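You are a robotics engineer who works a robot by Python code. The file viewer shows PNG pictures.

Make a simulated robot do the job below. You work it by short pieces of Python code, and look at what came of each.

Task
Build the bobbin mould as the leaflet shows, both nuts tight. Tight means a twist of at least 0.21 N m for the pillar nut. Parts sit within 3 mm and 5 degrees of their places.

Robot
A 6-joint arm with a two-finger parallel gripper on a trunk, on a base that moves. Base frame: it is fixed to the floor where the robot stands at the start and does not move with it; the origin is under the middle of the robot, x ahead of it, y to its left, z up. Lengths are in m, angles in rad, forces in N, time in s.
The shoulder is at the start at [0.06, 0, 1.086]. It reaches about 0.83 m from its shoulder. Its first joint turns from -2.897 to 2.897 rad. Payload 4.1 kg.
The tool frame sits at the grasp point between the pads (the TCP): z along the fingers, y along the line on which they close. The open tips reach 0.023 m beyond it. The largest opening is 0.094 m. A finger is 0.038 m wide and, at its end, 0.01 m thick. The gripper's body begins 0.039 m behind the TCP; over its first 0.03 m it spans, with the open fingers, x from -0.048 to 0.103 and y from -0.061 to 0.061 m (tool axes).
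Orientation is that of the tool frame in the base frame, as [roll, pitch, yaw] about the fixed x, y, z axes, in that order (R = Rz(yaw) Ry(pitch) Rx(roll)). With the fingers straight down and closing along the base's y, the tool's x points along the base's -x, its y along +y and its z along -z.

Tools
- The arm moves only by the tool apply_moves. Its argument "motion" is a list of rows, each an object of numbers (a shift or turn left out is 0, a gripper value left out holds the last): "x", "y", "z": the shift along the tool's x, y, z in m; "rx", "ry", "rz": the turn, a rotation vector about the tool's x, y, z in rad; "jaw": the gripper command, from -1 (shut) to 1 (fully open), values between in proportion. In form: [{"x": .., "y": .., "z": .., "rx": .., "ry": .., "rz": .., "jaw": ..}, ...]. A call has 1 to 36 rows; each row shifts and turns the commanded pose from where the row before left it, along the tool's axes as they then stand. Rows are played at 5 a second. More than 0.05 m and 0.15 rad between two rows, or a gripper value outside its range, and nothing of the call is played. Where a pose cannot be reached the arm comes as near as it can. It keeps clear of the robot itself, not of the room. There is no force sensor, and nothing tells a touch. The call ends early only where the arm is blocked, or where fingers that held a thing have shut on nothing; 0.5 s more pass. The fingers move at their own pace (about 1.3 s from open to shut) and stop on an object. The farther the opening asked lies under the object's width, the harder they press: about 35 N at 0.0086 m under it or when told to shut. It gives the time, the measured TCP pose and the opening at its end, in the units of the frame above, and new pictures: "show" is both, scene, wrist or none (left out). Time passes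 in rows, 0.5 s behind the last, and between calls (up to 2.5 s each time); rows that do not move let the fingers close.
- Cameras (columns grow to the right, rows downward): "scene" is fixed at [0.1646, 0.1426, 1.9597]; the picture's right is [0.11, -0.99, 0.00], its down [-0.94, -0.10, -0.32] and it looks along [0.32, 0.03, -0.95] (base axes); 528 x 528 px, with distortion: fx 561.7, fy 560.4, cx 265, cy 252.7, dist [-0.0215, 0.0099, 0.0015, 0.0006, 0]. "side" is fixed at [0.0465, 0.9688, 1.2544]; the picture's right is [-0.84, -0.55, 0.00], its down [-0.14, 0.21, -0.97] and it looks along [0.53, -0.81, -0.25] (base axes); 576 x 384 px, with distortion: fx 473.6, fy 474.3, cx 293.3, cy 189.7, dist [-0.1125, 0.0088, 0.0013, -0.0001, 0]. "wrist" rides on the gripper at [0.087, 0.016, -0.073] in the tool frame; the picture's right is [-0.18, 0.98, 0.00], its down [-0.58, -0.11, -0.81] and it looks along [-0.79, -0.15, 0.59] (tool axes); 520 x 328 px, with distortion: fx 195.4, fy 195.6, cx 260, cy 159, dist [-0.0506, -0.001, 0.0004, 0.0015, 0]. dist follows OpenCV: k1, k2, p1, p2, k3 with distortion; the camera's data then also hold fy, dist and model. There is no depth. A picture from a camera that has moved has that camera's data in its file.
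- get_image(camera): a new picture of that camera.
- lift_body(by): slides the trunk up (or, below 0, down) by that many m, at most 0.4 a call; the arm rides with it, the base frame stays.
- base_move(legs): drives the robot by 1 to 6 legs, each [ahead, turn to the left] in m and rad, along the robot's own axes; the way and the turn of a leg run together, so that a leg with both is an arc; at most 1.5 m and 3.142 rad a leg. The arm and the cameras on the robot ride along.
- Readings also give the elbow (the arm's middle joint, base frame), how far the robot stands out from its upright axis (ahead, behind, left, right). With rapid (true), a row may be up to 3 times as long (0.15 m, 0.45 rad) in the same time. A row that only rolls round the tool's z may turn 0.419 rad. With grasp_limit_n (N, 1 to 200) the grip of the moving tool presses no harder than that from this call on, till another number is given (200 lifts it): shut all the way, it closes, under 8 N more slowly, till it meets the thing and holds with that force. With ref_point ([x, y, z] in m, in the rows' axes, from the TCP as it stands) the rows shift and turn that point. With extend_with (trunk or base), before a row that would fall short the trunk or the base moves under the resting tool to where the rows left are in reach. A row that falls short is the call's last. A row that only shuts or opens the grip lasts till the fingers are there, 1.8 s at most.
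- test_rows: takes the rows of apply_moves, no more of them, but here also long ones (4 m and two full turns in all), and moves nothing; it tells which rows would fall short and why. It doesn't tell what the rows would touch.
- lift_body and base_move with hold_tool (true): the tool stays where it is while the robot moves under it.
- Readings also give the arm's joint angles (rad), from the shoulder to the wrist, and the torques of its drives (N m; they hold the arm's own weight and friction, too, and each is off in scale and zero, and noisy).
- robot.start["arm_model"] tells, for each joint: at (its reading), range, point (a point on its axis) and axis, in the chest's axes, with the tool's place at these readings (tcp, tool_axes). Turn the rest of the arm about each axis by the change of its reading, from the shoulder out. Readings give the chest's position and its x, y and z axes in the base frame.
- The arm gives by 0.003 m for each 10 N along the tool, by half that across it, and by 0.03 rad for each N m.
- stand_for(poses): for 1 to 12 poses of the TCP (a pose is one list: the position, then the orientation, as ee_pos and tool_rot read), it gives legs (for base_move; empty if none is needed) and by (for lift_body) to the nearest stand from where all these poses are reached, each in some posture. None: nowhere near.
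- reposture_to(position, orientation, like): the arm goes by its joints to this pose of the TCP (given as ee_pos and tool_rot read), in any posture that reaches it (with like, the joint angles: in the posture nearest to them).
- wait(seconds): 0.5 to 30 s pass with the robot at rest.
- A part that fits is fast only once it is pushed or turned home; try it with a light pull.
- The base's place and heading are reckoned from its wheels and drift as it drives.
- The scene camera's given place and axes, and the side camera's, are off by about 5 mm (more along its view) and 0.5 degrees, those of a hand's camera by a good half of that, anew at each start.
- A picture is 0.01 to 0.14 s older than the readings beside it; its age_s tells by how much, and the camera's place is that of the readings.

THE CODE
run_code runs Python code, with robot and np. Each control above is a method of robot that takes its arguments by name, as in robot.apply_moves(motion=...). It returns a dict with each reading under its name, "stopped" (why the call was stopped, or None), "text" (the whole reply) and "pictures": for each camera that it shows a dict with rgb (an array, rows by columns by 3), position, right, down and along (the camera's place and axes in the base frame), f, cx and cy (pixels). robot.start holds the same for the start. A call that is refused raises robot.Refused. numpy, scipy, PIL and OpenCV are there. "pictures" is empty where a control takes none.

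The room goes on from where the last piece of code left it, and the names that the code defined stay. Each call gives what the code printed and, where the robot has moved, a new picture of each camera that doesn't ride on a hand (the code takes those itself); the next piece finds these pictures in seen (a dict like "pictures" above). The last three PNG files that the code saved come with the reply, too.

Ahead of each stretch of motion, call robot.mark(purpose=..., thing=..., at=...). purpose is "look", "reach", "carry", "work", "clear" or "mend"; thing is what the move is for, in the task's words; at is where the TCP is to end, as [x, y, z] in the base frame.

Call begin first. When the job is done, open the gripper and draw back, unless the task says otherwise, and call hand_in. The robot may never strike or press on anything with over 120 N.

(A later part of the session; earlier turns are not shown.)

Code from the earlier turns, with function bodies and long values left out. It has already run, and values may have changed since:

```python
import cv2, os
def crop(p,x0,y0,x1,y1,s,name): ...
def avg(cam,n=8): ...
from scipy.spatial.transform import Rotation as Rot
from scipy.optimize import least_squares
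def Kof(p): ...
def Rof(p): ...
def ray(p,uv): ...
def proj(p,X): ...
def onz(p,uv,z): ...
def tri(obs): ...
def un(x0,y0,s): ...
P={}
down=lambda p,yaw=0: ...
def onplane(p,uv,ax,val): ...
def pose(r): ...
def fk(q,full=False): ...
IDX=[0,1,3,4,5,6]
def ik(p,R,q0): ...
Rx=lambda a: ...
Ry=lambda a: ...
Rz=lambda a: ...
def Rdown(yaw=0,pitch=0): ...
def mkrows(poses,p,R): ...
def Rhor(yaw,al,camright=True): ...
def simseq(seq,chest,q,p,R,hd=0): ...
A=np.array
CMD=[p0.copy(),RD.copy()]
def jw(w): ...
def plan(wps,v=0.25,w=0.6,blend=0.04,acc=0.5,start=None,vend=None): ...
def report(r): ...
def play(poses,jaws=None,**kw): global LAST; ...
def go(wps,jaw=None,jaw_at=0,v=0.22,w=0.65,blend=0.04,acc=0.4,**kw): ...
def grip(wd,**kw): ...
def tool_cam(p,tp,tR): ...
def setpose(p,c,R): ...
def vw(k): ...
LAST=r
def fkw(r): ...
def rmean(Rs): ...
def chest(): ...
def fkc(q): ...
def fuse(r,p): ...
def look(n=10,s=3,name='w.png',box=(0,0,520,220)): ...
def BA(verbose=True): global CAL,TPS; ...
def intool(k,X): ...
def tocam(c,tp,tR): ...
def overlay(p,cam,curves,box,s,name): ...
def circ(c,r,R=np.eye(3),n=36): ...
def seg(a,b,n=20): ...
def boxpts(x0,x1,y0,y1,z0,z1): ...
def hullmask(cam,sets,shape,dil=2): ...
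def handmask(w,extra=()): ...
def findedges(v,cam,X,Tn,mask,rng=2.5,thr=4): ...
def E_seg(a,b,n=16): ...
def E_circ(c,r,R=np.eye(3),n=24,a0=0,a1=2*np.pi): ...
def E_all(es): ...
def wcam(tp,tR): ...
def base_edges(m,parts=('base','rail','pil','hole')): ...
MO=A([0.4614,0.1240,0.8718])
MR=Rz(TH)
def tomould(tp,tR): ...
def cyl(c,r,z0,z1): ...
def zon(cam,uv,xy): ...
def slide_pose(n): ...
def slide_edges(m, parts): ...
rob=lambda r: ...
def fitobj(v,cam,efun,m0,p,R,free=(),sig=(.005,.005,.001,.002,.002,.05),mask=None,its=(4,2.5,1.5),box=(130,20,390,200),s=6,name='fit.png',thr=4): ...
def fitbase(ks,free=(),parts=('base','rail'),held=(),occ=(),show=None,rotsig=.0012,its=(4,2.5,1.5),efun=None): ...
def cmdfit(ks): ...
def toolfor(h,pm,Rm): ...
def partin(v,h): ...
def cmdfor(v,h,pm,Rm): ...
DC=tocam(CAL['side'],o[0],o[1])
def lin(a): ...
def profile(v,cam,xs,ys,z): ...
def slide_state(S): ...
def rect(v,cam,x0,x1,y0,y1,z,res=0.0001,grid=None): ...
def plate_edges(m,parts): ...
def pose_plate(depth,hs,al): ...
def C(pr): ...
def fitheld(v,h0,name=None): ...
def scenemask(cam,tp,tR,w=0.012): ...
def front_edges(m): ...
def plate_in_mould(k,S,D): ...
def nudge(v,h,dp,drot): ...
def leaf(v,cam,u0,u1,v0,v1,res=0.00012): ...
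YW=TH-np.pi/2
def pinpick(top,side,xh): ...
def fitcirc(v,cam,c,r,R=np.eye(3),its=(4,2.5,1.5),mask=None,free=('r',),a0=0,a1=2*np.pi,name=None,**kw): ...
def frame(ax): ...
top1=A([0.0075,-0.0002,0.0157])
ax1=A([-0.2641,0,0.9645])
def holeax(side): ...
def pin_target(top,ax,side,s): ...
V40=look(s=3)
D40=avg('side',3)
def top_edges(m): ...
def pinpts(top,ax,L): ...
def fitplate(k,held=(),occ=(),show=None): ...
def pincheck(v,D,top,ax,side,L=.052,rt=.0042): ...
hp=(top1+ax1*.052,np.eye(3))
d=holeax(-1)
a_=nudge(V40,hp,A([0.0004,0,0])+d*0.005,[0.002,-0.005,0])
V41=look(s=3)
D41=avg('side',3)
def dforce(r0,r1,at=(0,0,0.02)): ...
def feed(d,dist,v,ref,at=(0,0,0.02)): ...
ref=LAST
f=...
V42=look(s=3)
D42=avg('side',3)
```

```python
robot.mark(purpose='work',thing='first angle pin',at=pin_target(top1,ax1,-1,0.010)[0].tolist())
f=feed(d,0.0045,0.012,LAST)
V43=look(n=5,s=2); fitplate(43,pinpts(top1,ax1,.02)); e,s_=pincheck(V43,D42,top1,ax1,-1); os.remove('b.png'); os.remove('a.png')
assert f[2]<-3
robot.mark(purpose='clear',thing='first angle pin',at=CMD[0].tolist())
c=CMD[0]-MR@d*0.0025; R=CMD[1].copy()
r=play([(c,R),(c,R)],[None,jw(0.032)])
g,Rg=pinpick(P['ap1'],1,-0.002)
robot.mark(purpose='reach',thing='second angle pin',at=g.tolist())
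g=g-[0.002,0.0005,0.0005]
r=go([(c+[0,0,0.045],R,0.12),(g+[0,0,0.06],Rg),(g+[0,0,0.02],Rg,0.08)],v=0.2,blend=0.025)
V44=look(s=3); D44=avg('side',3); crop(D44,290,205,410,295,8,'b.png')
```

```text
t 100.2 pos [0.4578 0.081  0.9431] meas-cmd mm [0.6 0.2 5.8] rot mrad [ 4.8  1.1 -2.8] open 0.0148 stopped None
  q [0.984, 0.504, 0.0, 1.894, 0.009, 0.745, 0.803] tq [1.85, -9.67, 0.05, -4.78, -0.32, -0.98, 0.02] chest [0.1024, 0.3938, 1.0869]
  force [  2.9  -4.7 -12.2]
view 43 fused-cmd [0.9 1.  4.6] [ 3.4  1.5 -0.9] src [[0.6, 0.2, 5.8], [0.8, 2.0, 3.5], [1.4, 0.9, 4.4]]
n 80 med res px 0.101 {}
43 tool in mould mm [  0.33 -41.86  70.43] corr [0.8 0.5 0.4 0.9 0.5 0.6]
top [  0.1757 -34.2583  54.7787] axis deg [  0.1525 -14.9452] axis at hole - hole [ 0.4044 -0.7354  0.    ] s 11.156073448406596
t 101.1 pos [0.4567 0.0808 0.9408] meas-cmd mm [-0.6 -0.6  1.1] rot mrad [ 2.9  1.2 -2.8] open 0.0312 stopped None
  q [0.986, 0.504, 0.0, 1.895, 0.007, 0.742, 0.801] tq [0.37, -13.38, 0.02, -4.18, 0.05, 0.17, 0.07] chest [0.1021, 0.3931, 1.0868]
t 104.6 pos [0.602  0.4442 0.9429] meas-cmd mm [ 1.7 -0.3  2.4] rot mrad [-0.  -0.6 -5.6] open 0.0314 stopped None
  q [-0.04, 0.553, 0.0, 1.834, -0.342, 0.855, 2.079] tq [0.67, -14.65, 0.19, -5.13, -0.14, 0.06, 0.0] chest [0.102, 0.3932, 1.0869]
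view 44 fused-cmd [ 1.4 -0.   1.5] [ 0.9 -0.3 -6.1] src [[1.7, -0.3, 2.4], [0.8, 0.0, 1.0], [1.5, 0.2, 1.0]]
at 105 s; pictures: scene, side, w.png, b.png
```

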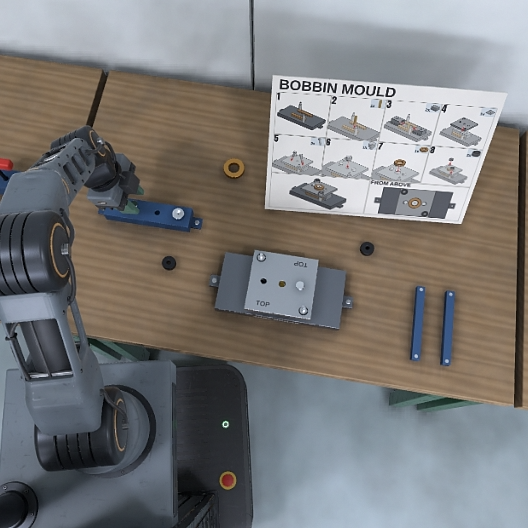

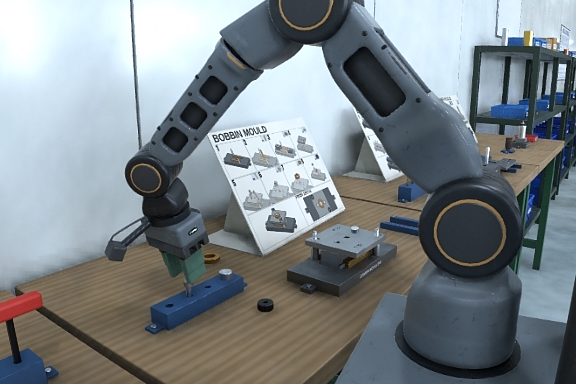

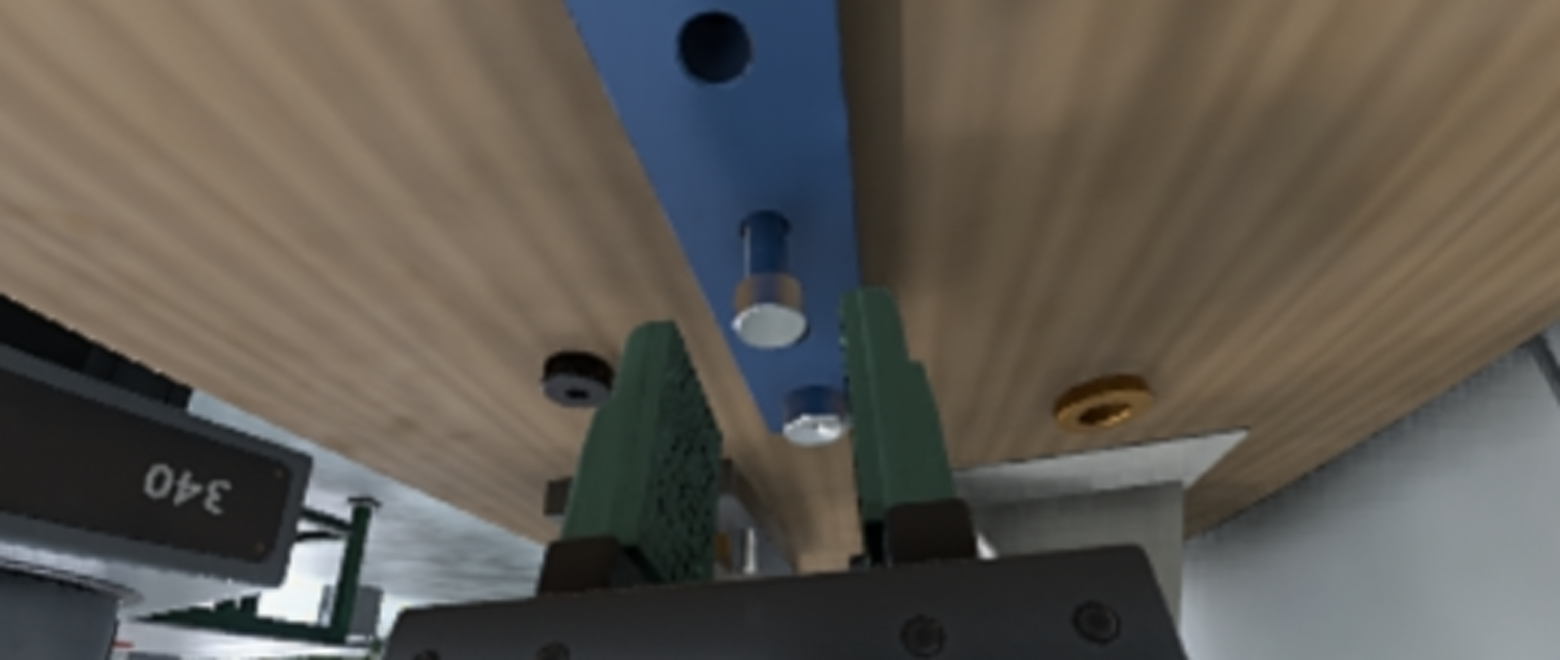

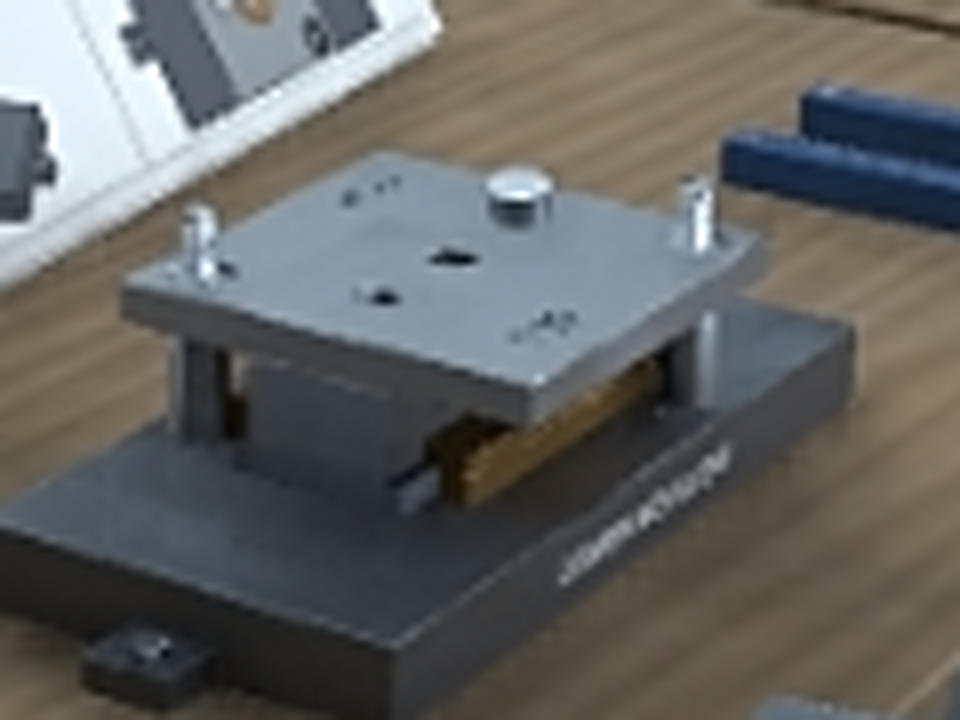

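```python
def refine(v,obs,ps=.001):
    def res(x):
        cam=wcam(v['tp']+x[:3],Rot.from_rotvec(x[3:]).as_matrix()@v['tR'])
        return np.r_[np.concatenate([(proj(cam,X)-uv)/.4 for X,uv in obs]),x[:3]/ps,x[3:]/.0013]
    s=least_squares(res,np.zeros(6),x_scale=1e-3); print('refine',np.round(s.x*1e3,1),np.round(s.fun[:-6]*.4,1))
    return v['tp']+s.x[:3],Rot.from_rotvec(s.x[3:]).as_matrix()@v['tR']
def circobs(v,items):
    cam=wcam(v['tp'],v['tR']); return [(P[k],proj(cam,fitcirc(v,cam,P[k],rr,its=(3,2,1.5))[0])) for k,rr in items]
P['coreb']=2*P['ap1b']-P['ap2b']
tp,tR=refine(V44,circobs(V44,[('coreb',.007),('ap1',.0078),('bush',.0119)]))
g,Rg=pinpick(P['ap1'],1,-0.002)
ps=plan([(g-(tp-CMD[0]),Rg@tR.T@CMD[1])],v=0.05)
r=play(ps+[ps[-1]],[None]*len(ps)+[-1])
V45=look(s=3)
tp,tR=refine(V45,circobs(V45,[('coreb',.007),('nutA',.0135)])[:1])
top2=tR.T@(P['ap1']-tp); ax2=tR.T@A([0,0,-1.]); print(top2,ax2)
overlay(V45,CAL['T'],[circ(top2,.0072,frame(ax2)),circ(tR.T@(P['ap1b']-tp),.006,frame(ax2)),circ(tR.T@(P['coreb']-tp),.007,frame(ax2)),circ(tR.T@(P['bush']-tp),.0119,frame(ax2))],(200,20,300,180),7,'w.png')
```

```text
n 40 med 0.091 {'r': 6.37} p [0.6041 0.4834 0.8791] rot [ 0.  0. -0.]
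n 40 med 0.096 {'r': 8.09} p [0.6007 0.4384 0.907 ] rot [-0. -0.  0.]
n 30 med 0.176 {'r': 11.99} p [0.595  0.3493 0.891 ] rot [-0.  0. -0.]
refine [ 0.7 -0.6 -0.7 -0.2  0.  -0. ] [-0.1  0.2  0.3 -0.4 -0.1  0.2]
t 106.3 pos [0.6009 0.4462 0.9205] meas-cmd mm [0.7 0.6 0.3] rot mrad [ 1.7 -0.9 -4.8] open 0.0144 stopped None
  q [-0.044, 0.595, 0.0, 1.84, -0.358, 0.81, 2.094] tq [0.63, -14.57, 0.12, -4.94, -0.15, 0.15, -0.02] chest [0.1021, 0.3933, 1.0869]
view 45 fused-cmd [0.6 0.6 0.5] [ 2.  -0.2 -3.1] src [[0.7, 0.6, 0.3], [0.4, 0.6, 0.2], [0.8, 0.6, 0.9]]
n 40 med 0.11 {'r': 6.34} p [0.6036 0.484  0.8791] rot [0. 0. 0.]
n 37 med 0.108 {'r': 13.53} p [0.4973 0.3587 0.8608] rot [-0. -0. -0.]
refine [ 1.3 -0.7  0.2 -0.  -0.1 -0.1] [0.1 0. ]
[-0.0026  0.0002  0.015 ] [0.2627 0.0001 0.9649]
at 106 s; pictures: scene, side, w.png
```

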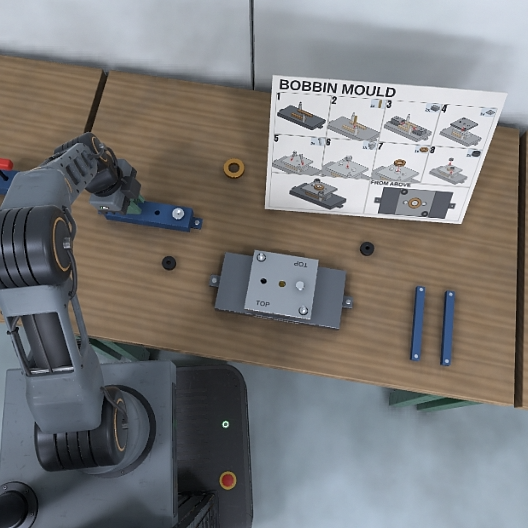

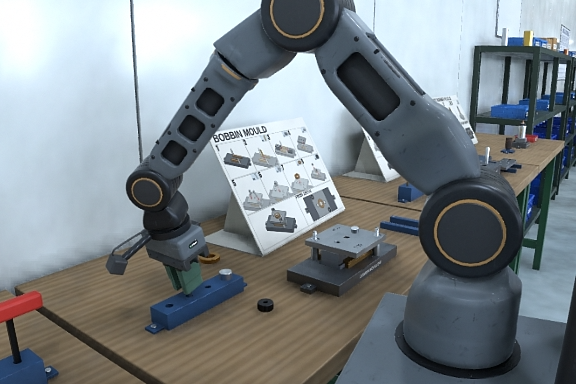

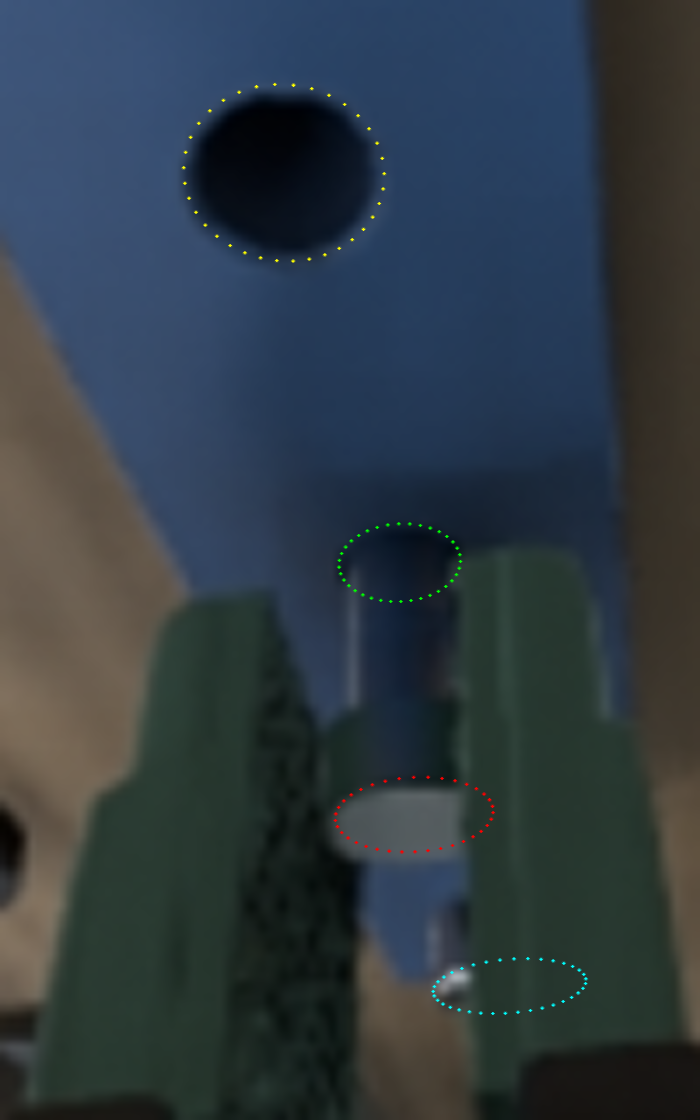

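```python
top2=A([-0.0032,-0.0002,0.0143]); ax2=A([0.2627,0,0.9649])
g,Rg=pin_target(top2,ax2,1,0.058); g=g-[0.0012,0.0013,0.001]; Rg=Rot.from_rotvec([0,-0.003,0.001]).as_matrix()@Rg
robot.mark(purpose='carry',thing='second angle pin',at=pin_target(top2,ax2,1,0.011)[0].tolist())
c=CMD[0].copy(); R=CMD[1].copy()
r=go([(c+[0,0,0.032],R,0.05),(c+[0,0,0.075],R,0.12),([0.50,0.23,1.025],Rg),(g-MR@holeax(1)*0.035,Rg),(g,Rg,0.06)],blend=0.025,v=0.2)
V46=look(s=3); D46=avg('side',3)
occP=[cyl([0,-.034],.009,.044,.057)]
fitplate(46,pinpts(top2,ax2,.052),occP); e,s_=pincheck(V46,D46,top2,ax2,1); os.remove('w.png')
```

```text
t 110.1 pos [0.4657 0.147  0.9863] meas-cmd mm [3.9 0.5 1.3] rot mrad [-0.2  3.6 -0.8] open 0.0144 stopped None
  q [0.859, 0.311, 0.0, 2.032, 0.0, 0.801, 0.934] tq [0.43, -11.81, 0.19, -5.6, 0.15, -0.02, -0.02] chest [0.102, 0.3932, 1.0869]
view 46 fused-cmd [ 3.3 -0.1  1.4] [ 0.2  4.  -1. ] src [[3.9, 0.5, 1.3], [3.2, -0.8, 1.6], [2.7, 0.1, 1.3]]
n 107 med res px 0.194 {}
46 tool in mould mm [  3.28  22.72 114.84] corr [ 1.1  0.1  0.2  0.6 -0.3 -0.9]
top [  3.0637  19.5451 100.5346] axis deg [-0.0249 15.3408] axis at hole - hole [ 3.239  -0.9455  0.    ] s 58.62211096753058
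at 110 s; pictures: scene, side, a.png, b.png
```

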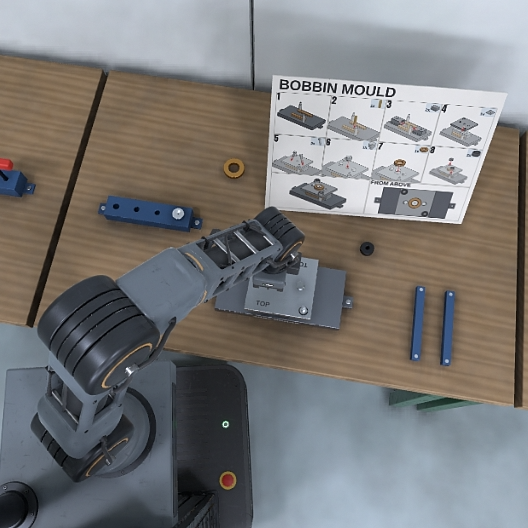

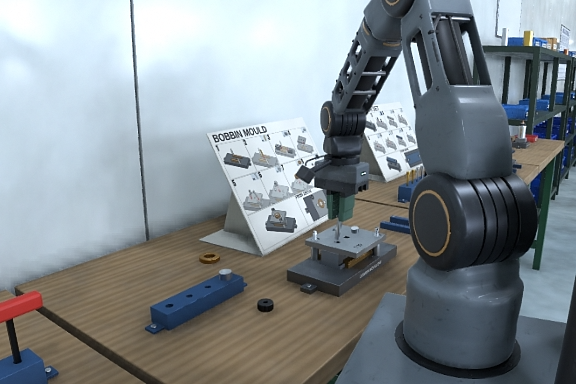

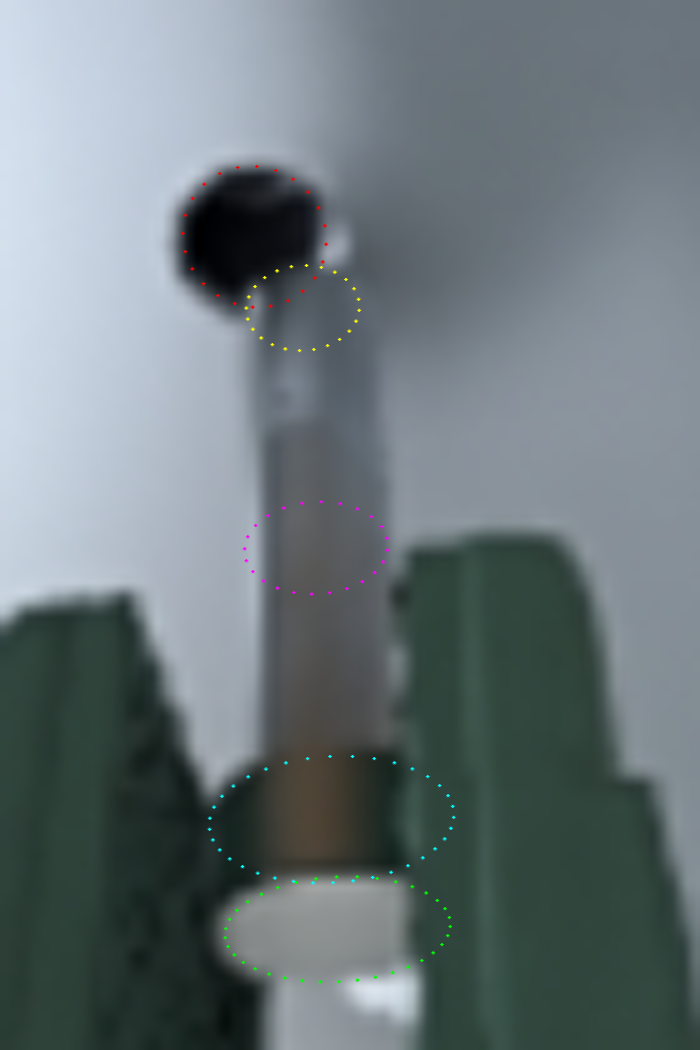

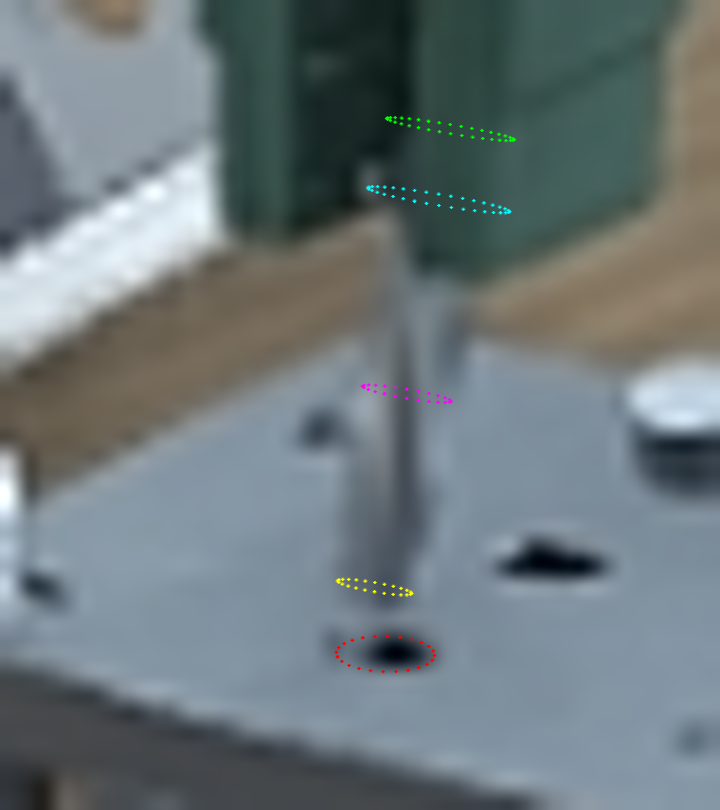

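```python
d=holeax(1); hp=(top2+ax2*.052,np.eye(3))
r=go([(*nudge(V46,hp,A([-0.0031,0.0011,0])+d*0.003,[0,0,0]),0.015)])
V47=look(s=3); D47=avg('side',3)
fitplate(47,pinpts(top2,ax2,.052),occP); e,s_=pincheck(V47,D47,top2,ax2,1,L=.053); crop(V47,235,55,275,95,20,'w.png')
```

```text
t 110.9 pos [0.4606 0.1489 0.9841] meas-cmd mm [1.8 0.3 1.9] rot mrad [-1.2  3.7 -0.8] open 0.0144 stopped None
  q [0.864, 0.302, 0.0, 2.053, 0.002, 0.785, 0.93] tq [0.46, -11.0, 0.12, -5.58, 0.05, 0.07, 0.0] chest [0.1021, 0.3931, 1.0869]
view 47 fused-cmd [ 1.7 -0.1  1.8] [-0.4  2.7 -1.6] src [[1.8, 0.3, 1.9], [1.9, -0.1, 1.3], [1.2, -0.4, 2.2]]
n 102 med res px 0.19 {}
47 tool in mould mm [ -1.68  24.45 112.58] corr [ 0.9  0.   0.4  0.2 -0.6 -0.2]
top [-1.8643 21.2658 98.2779] axis deg [ 0.0685 15.2872] axis at hole - hole [-1.5994  0.1015  0.    ] s 56.26777287113649
at 111 s; pictures: scene, side, a.png, b.png, w.png
```

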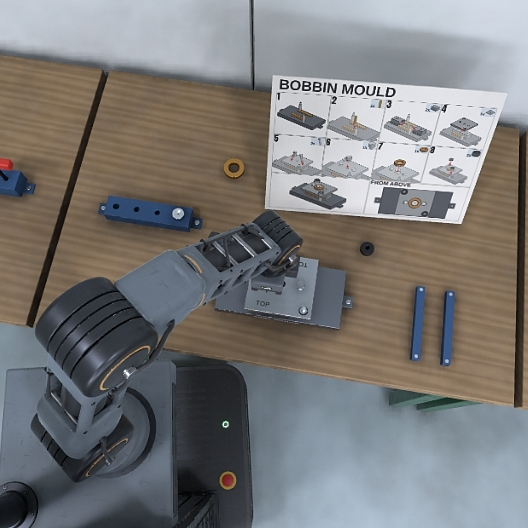

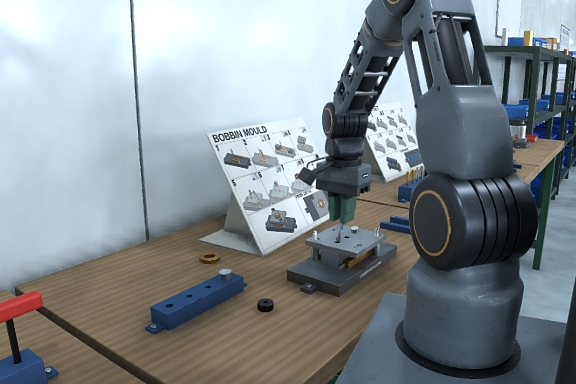

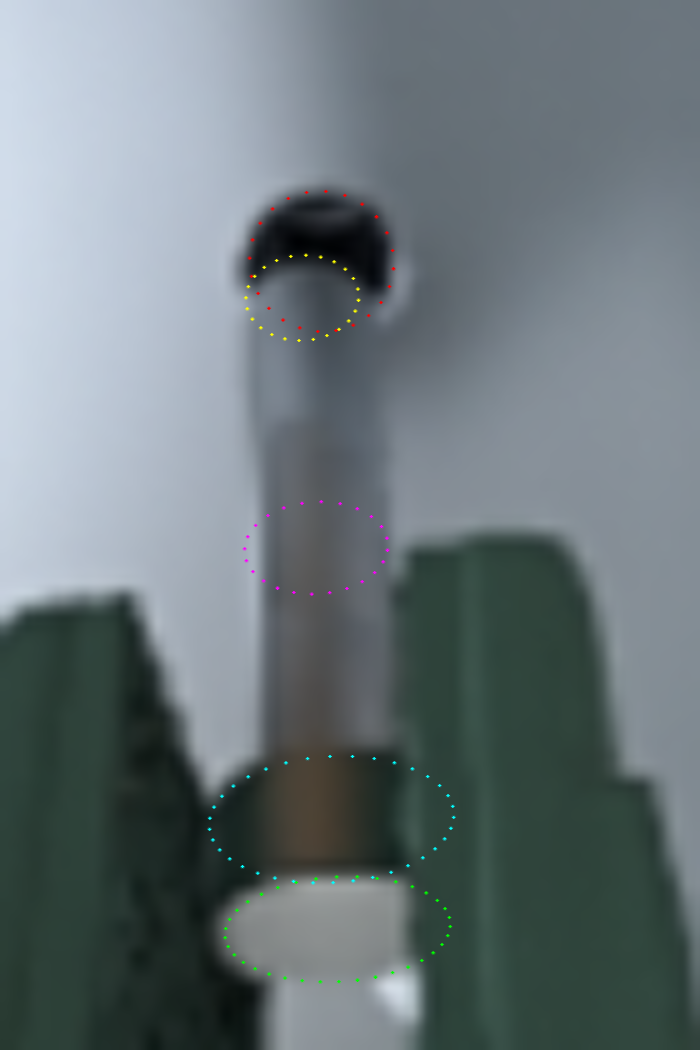

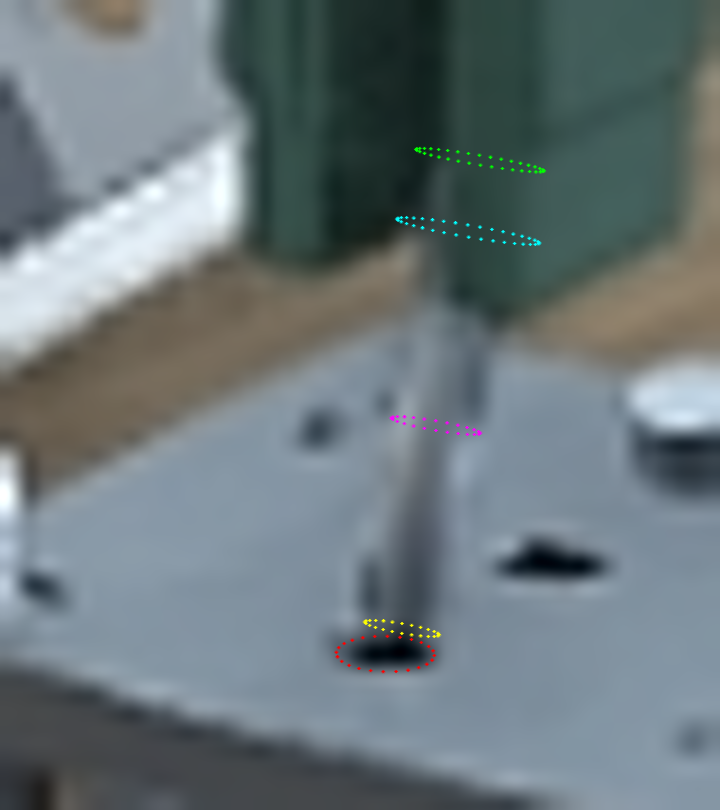

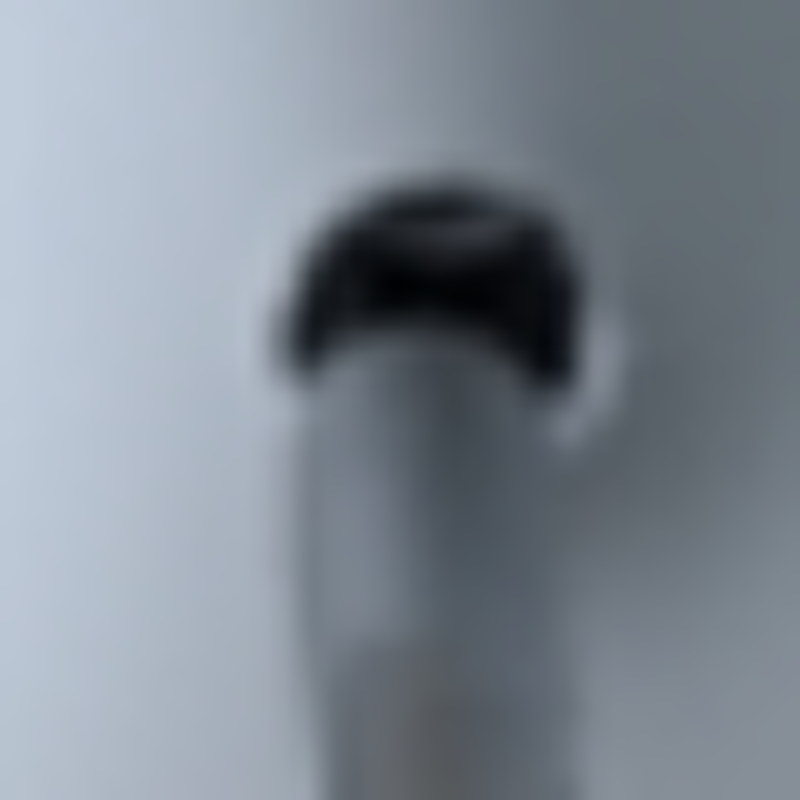

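```python
ref=LAST
a_=nudge(V47,hp,A([0.0009,0.0003,0])+d*0.0012,[0,0,0])
r=go([(*a_,0.008),(a_[0]+MR@d*0.0063,a_[1],0.012)],blend=0.001); f=dforce(ref,r); print(f)
done=0.0075
if np.linalg.norm(f)<4.5:
    f=feed(d,0.0125,0.02,ref); done+=.0125
    if np.linalg.norm(f)<6:
        f=feed(d,0.024,0.025,ref)
V48=look(s=3); D48=avg('side',3)
fitplate(48,pinpts(top2,ax2,.03),occP); e,s_=pincheck(V48,D48,top2,ax2,1); os.remove('b.png')
```

```text
t 112.1 pos [0.4615 0.1502 0.9772] meas-cmd mm [ 1.7 -0.6  2.3] rot mrad [-0.3  2.4 -2.8] open 0.0144 stopped None
  q [0.857, 0.316, 0.0, 2.061, 0.002, 0.764, 0.935] tq [0.6, -10.89, 0.13, -5.5, -0.07, 0.14, 0.03] chest [0.1021, 0.3932, 1.0869]
[-0.6204 -0.3399  0.0029]
t 113.2 pos [0.4619 0.1539 0.9644] meas-cmd mm [ 1.9 -0.2  1.5] rot mrad [-1.3  2.5 -2.8] open 0.0144 stopped None
  q [0.85, 0.337, 0.0, 2.075, 0.002, 0.728, 0.944] tq [0.19, -11.37, 0.18, -4.8, -0.02, 0.15, 0.03] chest [0.1021, 0.3931, 1.0869]
  force [-0.7  0.6 -0.2]
t 114.8 pos [0.4617 0.1603 0.9427] meas-cmd mm [ 1.2 -0.1  3. ] rot mrad [-1.5 -0.5 -1.8] open 0.0144 stopped None
  q [0.838, 0.38, 0.0, 2.101, 0.003, 0.656, 0.955] tq [0.57, -10.85, 0.08, -3.19, -0.11, 0.57, 0.03] chest [0.1023, 0.3931, 1.0869]
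  force [-3.2  1.3 -1.3]
view 48 fused-cmd [ 1.5 -0.6  2.8] [-1.6 -1.3 -1.8] src [[1.2, -0.1, 3.0], [1.9, -1.3, 3.2], [1.2, -0.4, 2.3]]
n 86 med res px 0.131 {}
48 tool in mould mm [-0.55 36.26 70.27] corr [ 1.3  0.5 -0.5 -0.4 -0.7  0.2]
top [-0.6755 33.0536 55.9709] axis deg [ 0.3042 15.1969] axis at hole - hole [-0.4119  0.3054  0.    ] s 12.404610828470593
at 115 s; pictures: scene, side, w.png, a.png
```

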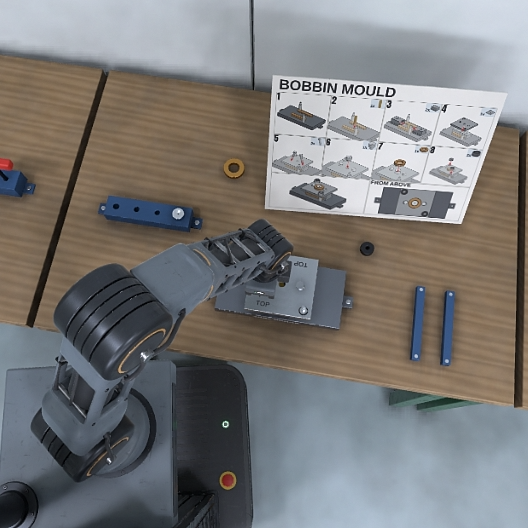

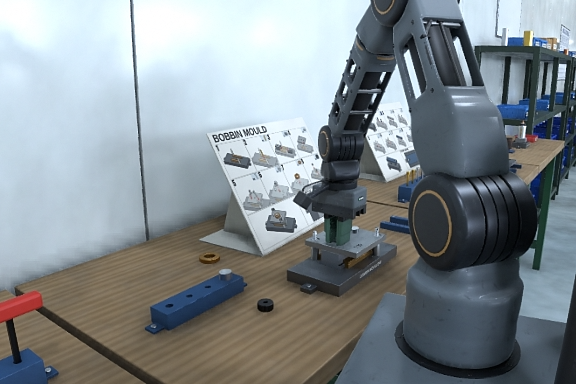

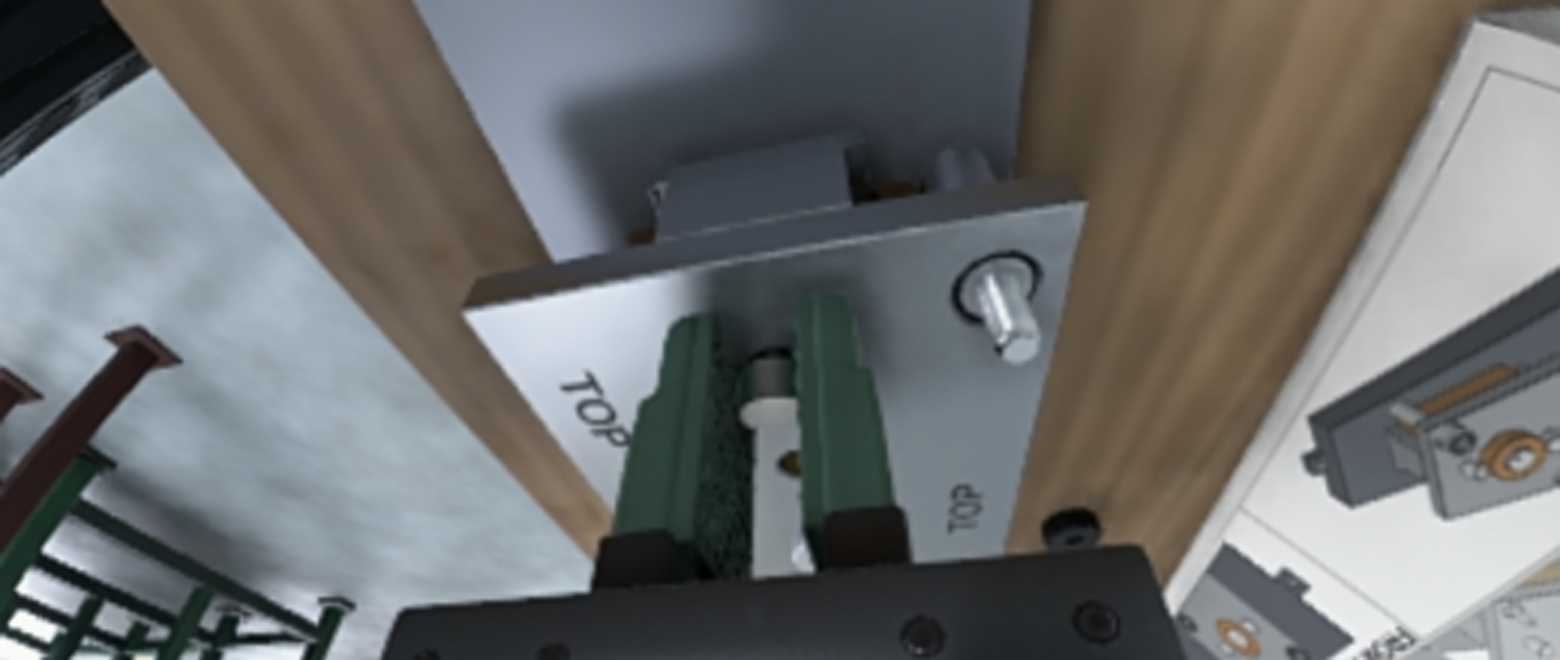

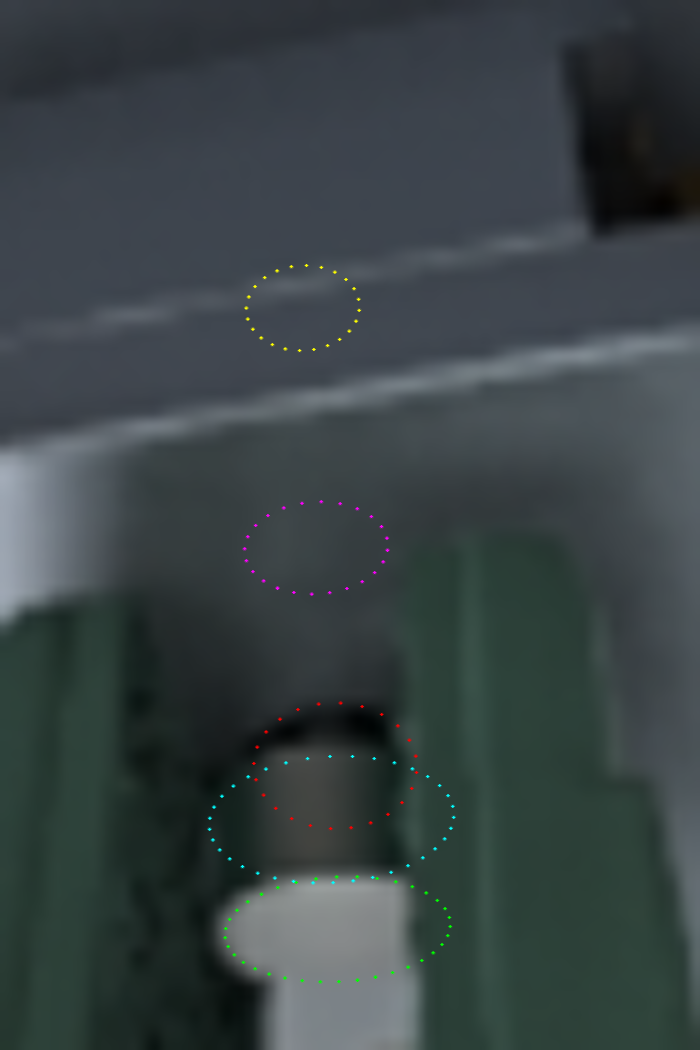

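```python
robot.mark(purpose='work',thing='second angle pin',at=pin_target(top2,ax2,1,0.011)[0].tolist())
f=feed(d,0.0045,0.012,LAST)
V49=look(n=5,s=2); fitplate(49,pinpts(top2,ax2,.02),occP); e,s_=pincheck(V49,D48,top2,ax2,1); os.remove('b.png'); os.remove('a.png')
assert f[2]<-3 and s_<0.012
robot.mark(purpose='clear',thing='second angle pin',at=CMD[0].tolist())
c=CMD[0]-MR@d*0.002; R=CMD[1].copy()
r=play([(c,R),(c,R)],[None,jw(0.034)])
Rg=Rdown(YW); g=P['bush']+[0,0,0.0136]
robot.mark(purpose='reach',thing='sprue bush',at=g.tolist())
g=g-[0.0025,0.0,0.001]
r=go([(c+[0,0,0.04],R,0.12),(g+[0,0,0.065],Rg),(g+[0,0,0.018],Rg,0.09)],v=0.2,blend=0.025,jaw=0.042,jaw_at=.4)
V50=look(s=3); D50=avg('side',3); crop(D50,290,205,410,295,8,'b.png')
P['ap1h']=P['ap1b']; P['ap2h']=P['ap2b']
tp,tR=refine(V50,circobs(V50,[('ap2b',.0055),('bush',.0119),('nutA',.0135)]))
```

```text
t 115.4 pos [0.4617 0.1606 0.9424] meas-cmd mm [ 1.2 -1.   7. ] rot mrad [-8.6 -3.1  1.2] open 0.0144 stopped None
  q [0.834, 0.38, 0.0, 2.103, -0.002, 0.651, 0.96] tq [-0.57, -7.47, 0.21, -0.63, 0.27, 0.68, 0.0] chest [0.1018, 0.3932, 1.087]
  force [ 1.2  2.9 -9. ]
view 49 fused-cmd [ 1.3 -1.3  6.4] [-7.1 -2.3  0.6] src [[1.2, -1.0, 7.0], [0.9, -2.0, 5.8], [1.8, -0.9, 6.2]]
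n 86 med res px 0.178 {}
49 tool in mould mm [-0.64 36.39 69.63] corr [ 1.3  0.1 -0.3  0.3 -0.5 -0.7]
top [-0.7491 33.1159 55.3446] axis deg [ 0.3392 14.9322] axis at hole - hole [-0.4819  0.1413  0.    ] s 11.741037503062065
t 116.5 pos [0.4625 0.1621 0.9414] meas-cmd mm [2.  1.  4.1] rot mrad [-5.2  2.7 -1.8] open 0.0336 stopped None
  q [0.833, 0.382, 0.0, 2.101, -0.002, 0.654, 0.963] tq [1.43, -9.16, 0.04, -2.05, -0.15, 0.68, -0.06] chest [0.1024, 0.3933, 1.0868]
t 119.1 pos [0.5923 0.3477 0.9236] meas-cmd mm [-0.9 -1.9  2. ] rot mrad [-5.9  1.  -0.8] open 0.0425 stopped None
  q [0.279, 0.538, 0.0, 1.908, -0.009, 0.698, 1.524] tq [0.27, -14.24, 0.07, -4.99, 0.1, -0.07, -0.01] chest [0.1021, 0.3932, 1.0869]
view 50 fused-cmd [-0.2 -1.   2.1] [-5.2  2.  -1.6] src [[-0.9, -1.9, 2.0], [0.9, -0.2, 2.2], [-0.5, -1.0, 2.0]]
n 40 med 0.147 {'r': 5.47} p [0.5982 0.3954 0.8792] rot [0. 0. 0.]
n 40 med 0.104 {'r': 12.01} p [0.595  0.3495 0.891 ] rot [-0.  0.  0.]
n 36 med 0.103 {'r': 13.34} p [0.4976 0.3584 0.8608] rot [-0. -0.  0.]
refine [ 0.7  0.3 -0.1  0.1 -0.4 -0.5] [ 0.1  0.  -0.   0.3 -0.1 -0.4]
at 119 s; pictures: scene, side, w.png, b.png
```

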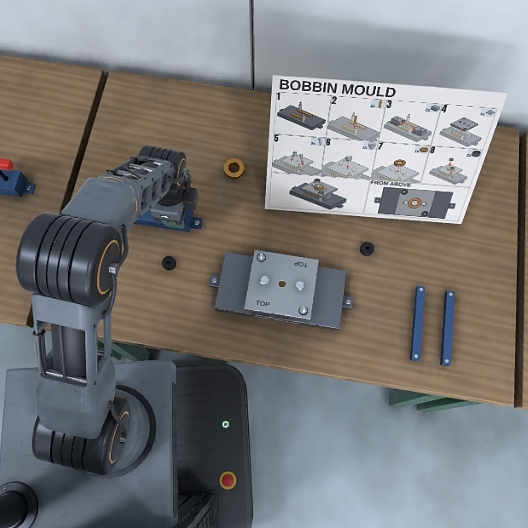

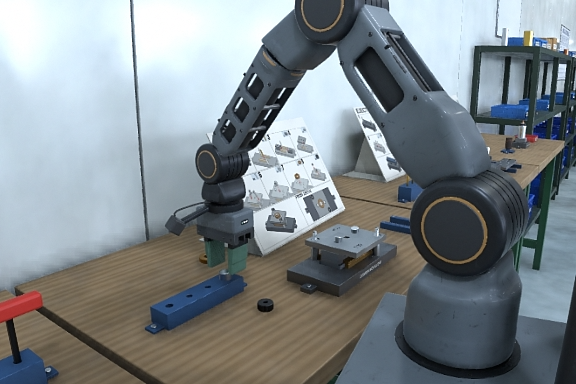

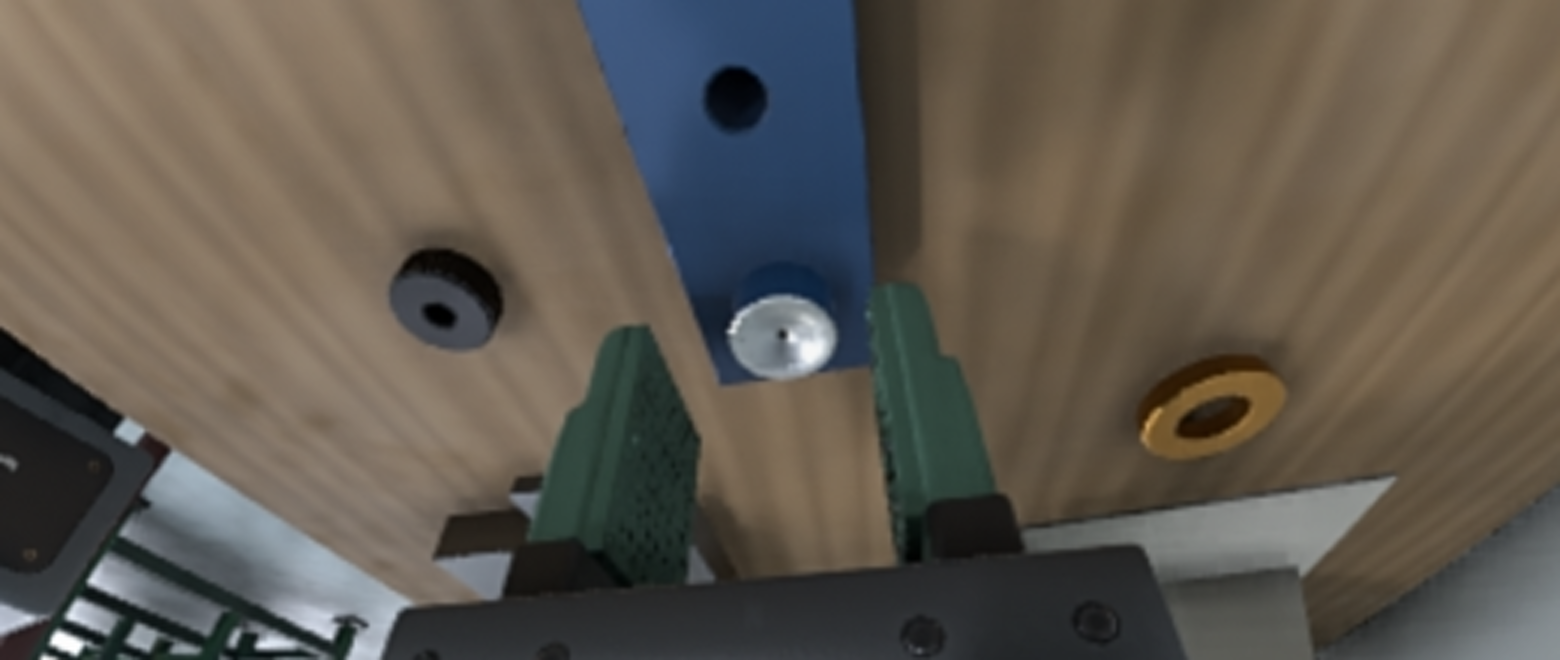

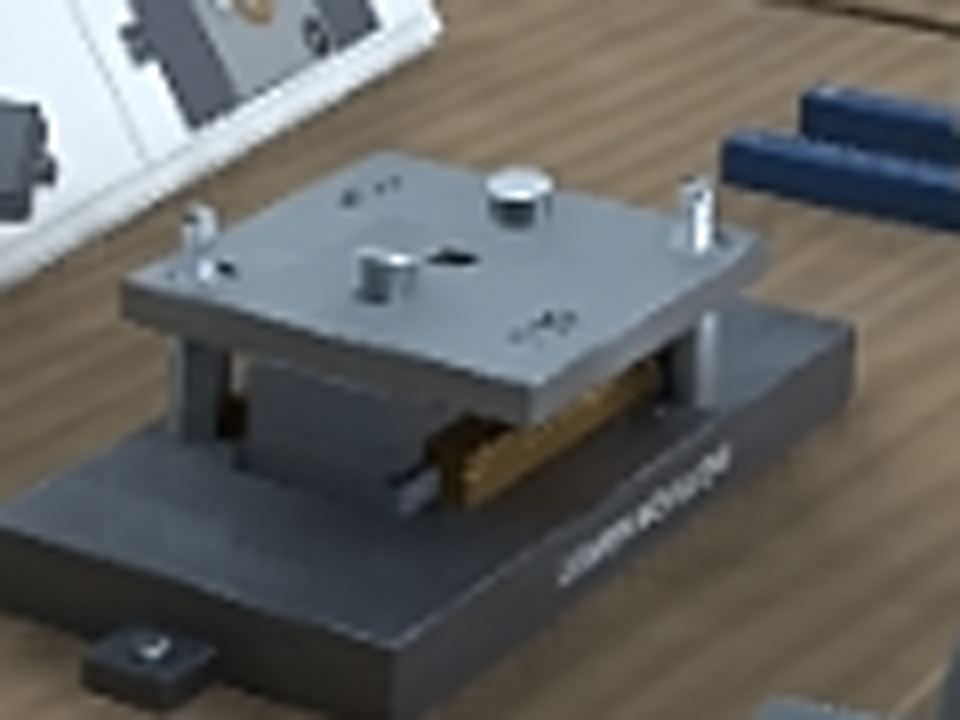

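```python
g=P['bush']+[0,0,0.0146]; Rg=Rdown(YW)
ps=plan([(g-(tp-CMD[0]),Rg@tR.T@CMD[1])],v=0.05)
r=play(ps+[ps[-1]],[None]*len(ps)+[-1])
V51=look(s=3)
tp,tR=refine(V51,circobs(V51,[('ap2b',.0055),('nutA',.0135)]))
topB=tR.T@(P['bush']-tp); print(topB)
topB,_=fitcirc(V51,CAL['T'],topB,.012,its=(2.5,1.5),free=(),name='b.png',box=(210,80,310,160),s=8)
assert .021<r['opening']<.025
def on_mould(pt,pm,R=None):
    R=Rdown(YW) if R is None else R
    return MO+MR@A(pm,float)-R@A(pt),R
g,Rg=on_mould(topB,[-.0002,-.0002,.044+.012+.012+.006]); g=g-[0.002,0,0.0015]
robot.mark(purpose='carry',thing='sprue bush',at=on_mould(topB,[0,0,.056])[0].tolist())
c=CMD[0].copy(); R=CMD[1].copy()
r=go([(c+[0,0,0.02],R,0.05),(c+[0,0,0.075],R,0.14),(g+[0,0,0.03],R),(g,R,0.06)],blend=0.025,v=0.2)
V52=look(s=3); D52=avg('side',3)
occP=[cyl([0,s*.034],.009,.044,.057) for s in(1,-1)]
heldU=[cyl(topB,.012,topB[2],topB[2]+.012),cyl(topB,.006,topB[2],topB[2]+.024)]
fitplate(52,heldU,occP)
tp,tR=V52['m']; T=tp+tR@topB; print('bush top',T*1e3,'tip',(T+tR[:,2]*.024)*1e3)
cs=[circ([-.0002,-.0002,.044],.0065,n=24),circ(T,.012),circ(T+tR[:,2]*.012,.012),circ(T+tR[:,2]*.024,.0055,n=24)]
overlay(V52,wcam(tp,tR),cs,(210,40,310,150),9,'w.png'); overlay(D52,DC,cs,(325,205,370,250),18,'a.png')
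```

```text
t 121.0 pos [0.5971 0.349  0.9049] meas-cmd mm [ 1.9 -1.4  1.3] rot mrad [-3.2  0.9 -3. ] open 0.0225 stopped None
  q [0.279, 0.586, 0.0, 1.897, 0.005, 0.66, 1.511] tq [0.59, -14.33, 0.15, -4.71, 0.08, -0.02, -0.02] chest [0.1021, 0.3932, 1.0869]
view 51 fused-cmd [ 1.3 -0.7  1.3] [-2.6  2.2 -3.2] src [[1.9, -1.4, 1.3], [1.2, -0.1, 0.9], [0.8, -0.5, 1.7]]
n 38 med 0.147 {'r': 5.3} p [0.599  0.3956 0.8792] rot [0. 0. 0.]
n 38 med 0.156 {'r': 13.51} p [0.4977 0.3581 0.8608] rot [-0. -0.  0.]
refine [-0.1  0.1 -0.7  0.2 -0.4 -0.7] [ 0.1  0.3 -0.2 -0.5]
[-0.0002 -0.0007  0.0132]
n 14 med 0.094 {} p [-0.     -0.0009  0.0132] rot [-0. -0. -0.]
t 124.2 pos [0.4597 0.123  0.9583] meas-cmd mm [-0.4 -0.8  0.8] rot mrad [-3.   3.1 -3. ] open 0.0225 stopped None
  q [0.909, 0.401, 0.0, 2.002, 0.002, 0.742, 0.883] tq [0.77, -13.1, 0.04, -5.02, 0.11, -0.05, -0.05] chest [0.1022, 0.3931, 1.0869]
view 52 fused-cmd [-0.2 -0.6  0.6] [-2.3  3.2 -2.6] src [[-0.4, -0.8, 0.8], [-0.3, -1.2, 0.6], [0.1, 0.1, 0.5]]
n 83 med res px 0.105 {}
52 tool in mould mm [ 0.49  0.15 86.55] corr [ 1.9  1.1  0.2  0.  -0.3  0.5]
bush top [-0.4375  0.1613 73.3407] tip [-0.4704  0.2265 49.3408]
at 124 s; pictures: scene, side, b.png, w.png, a.png
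```

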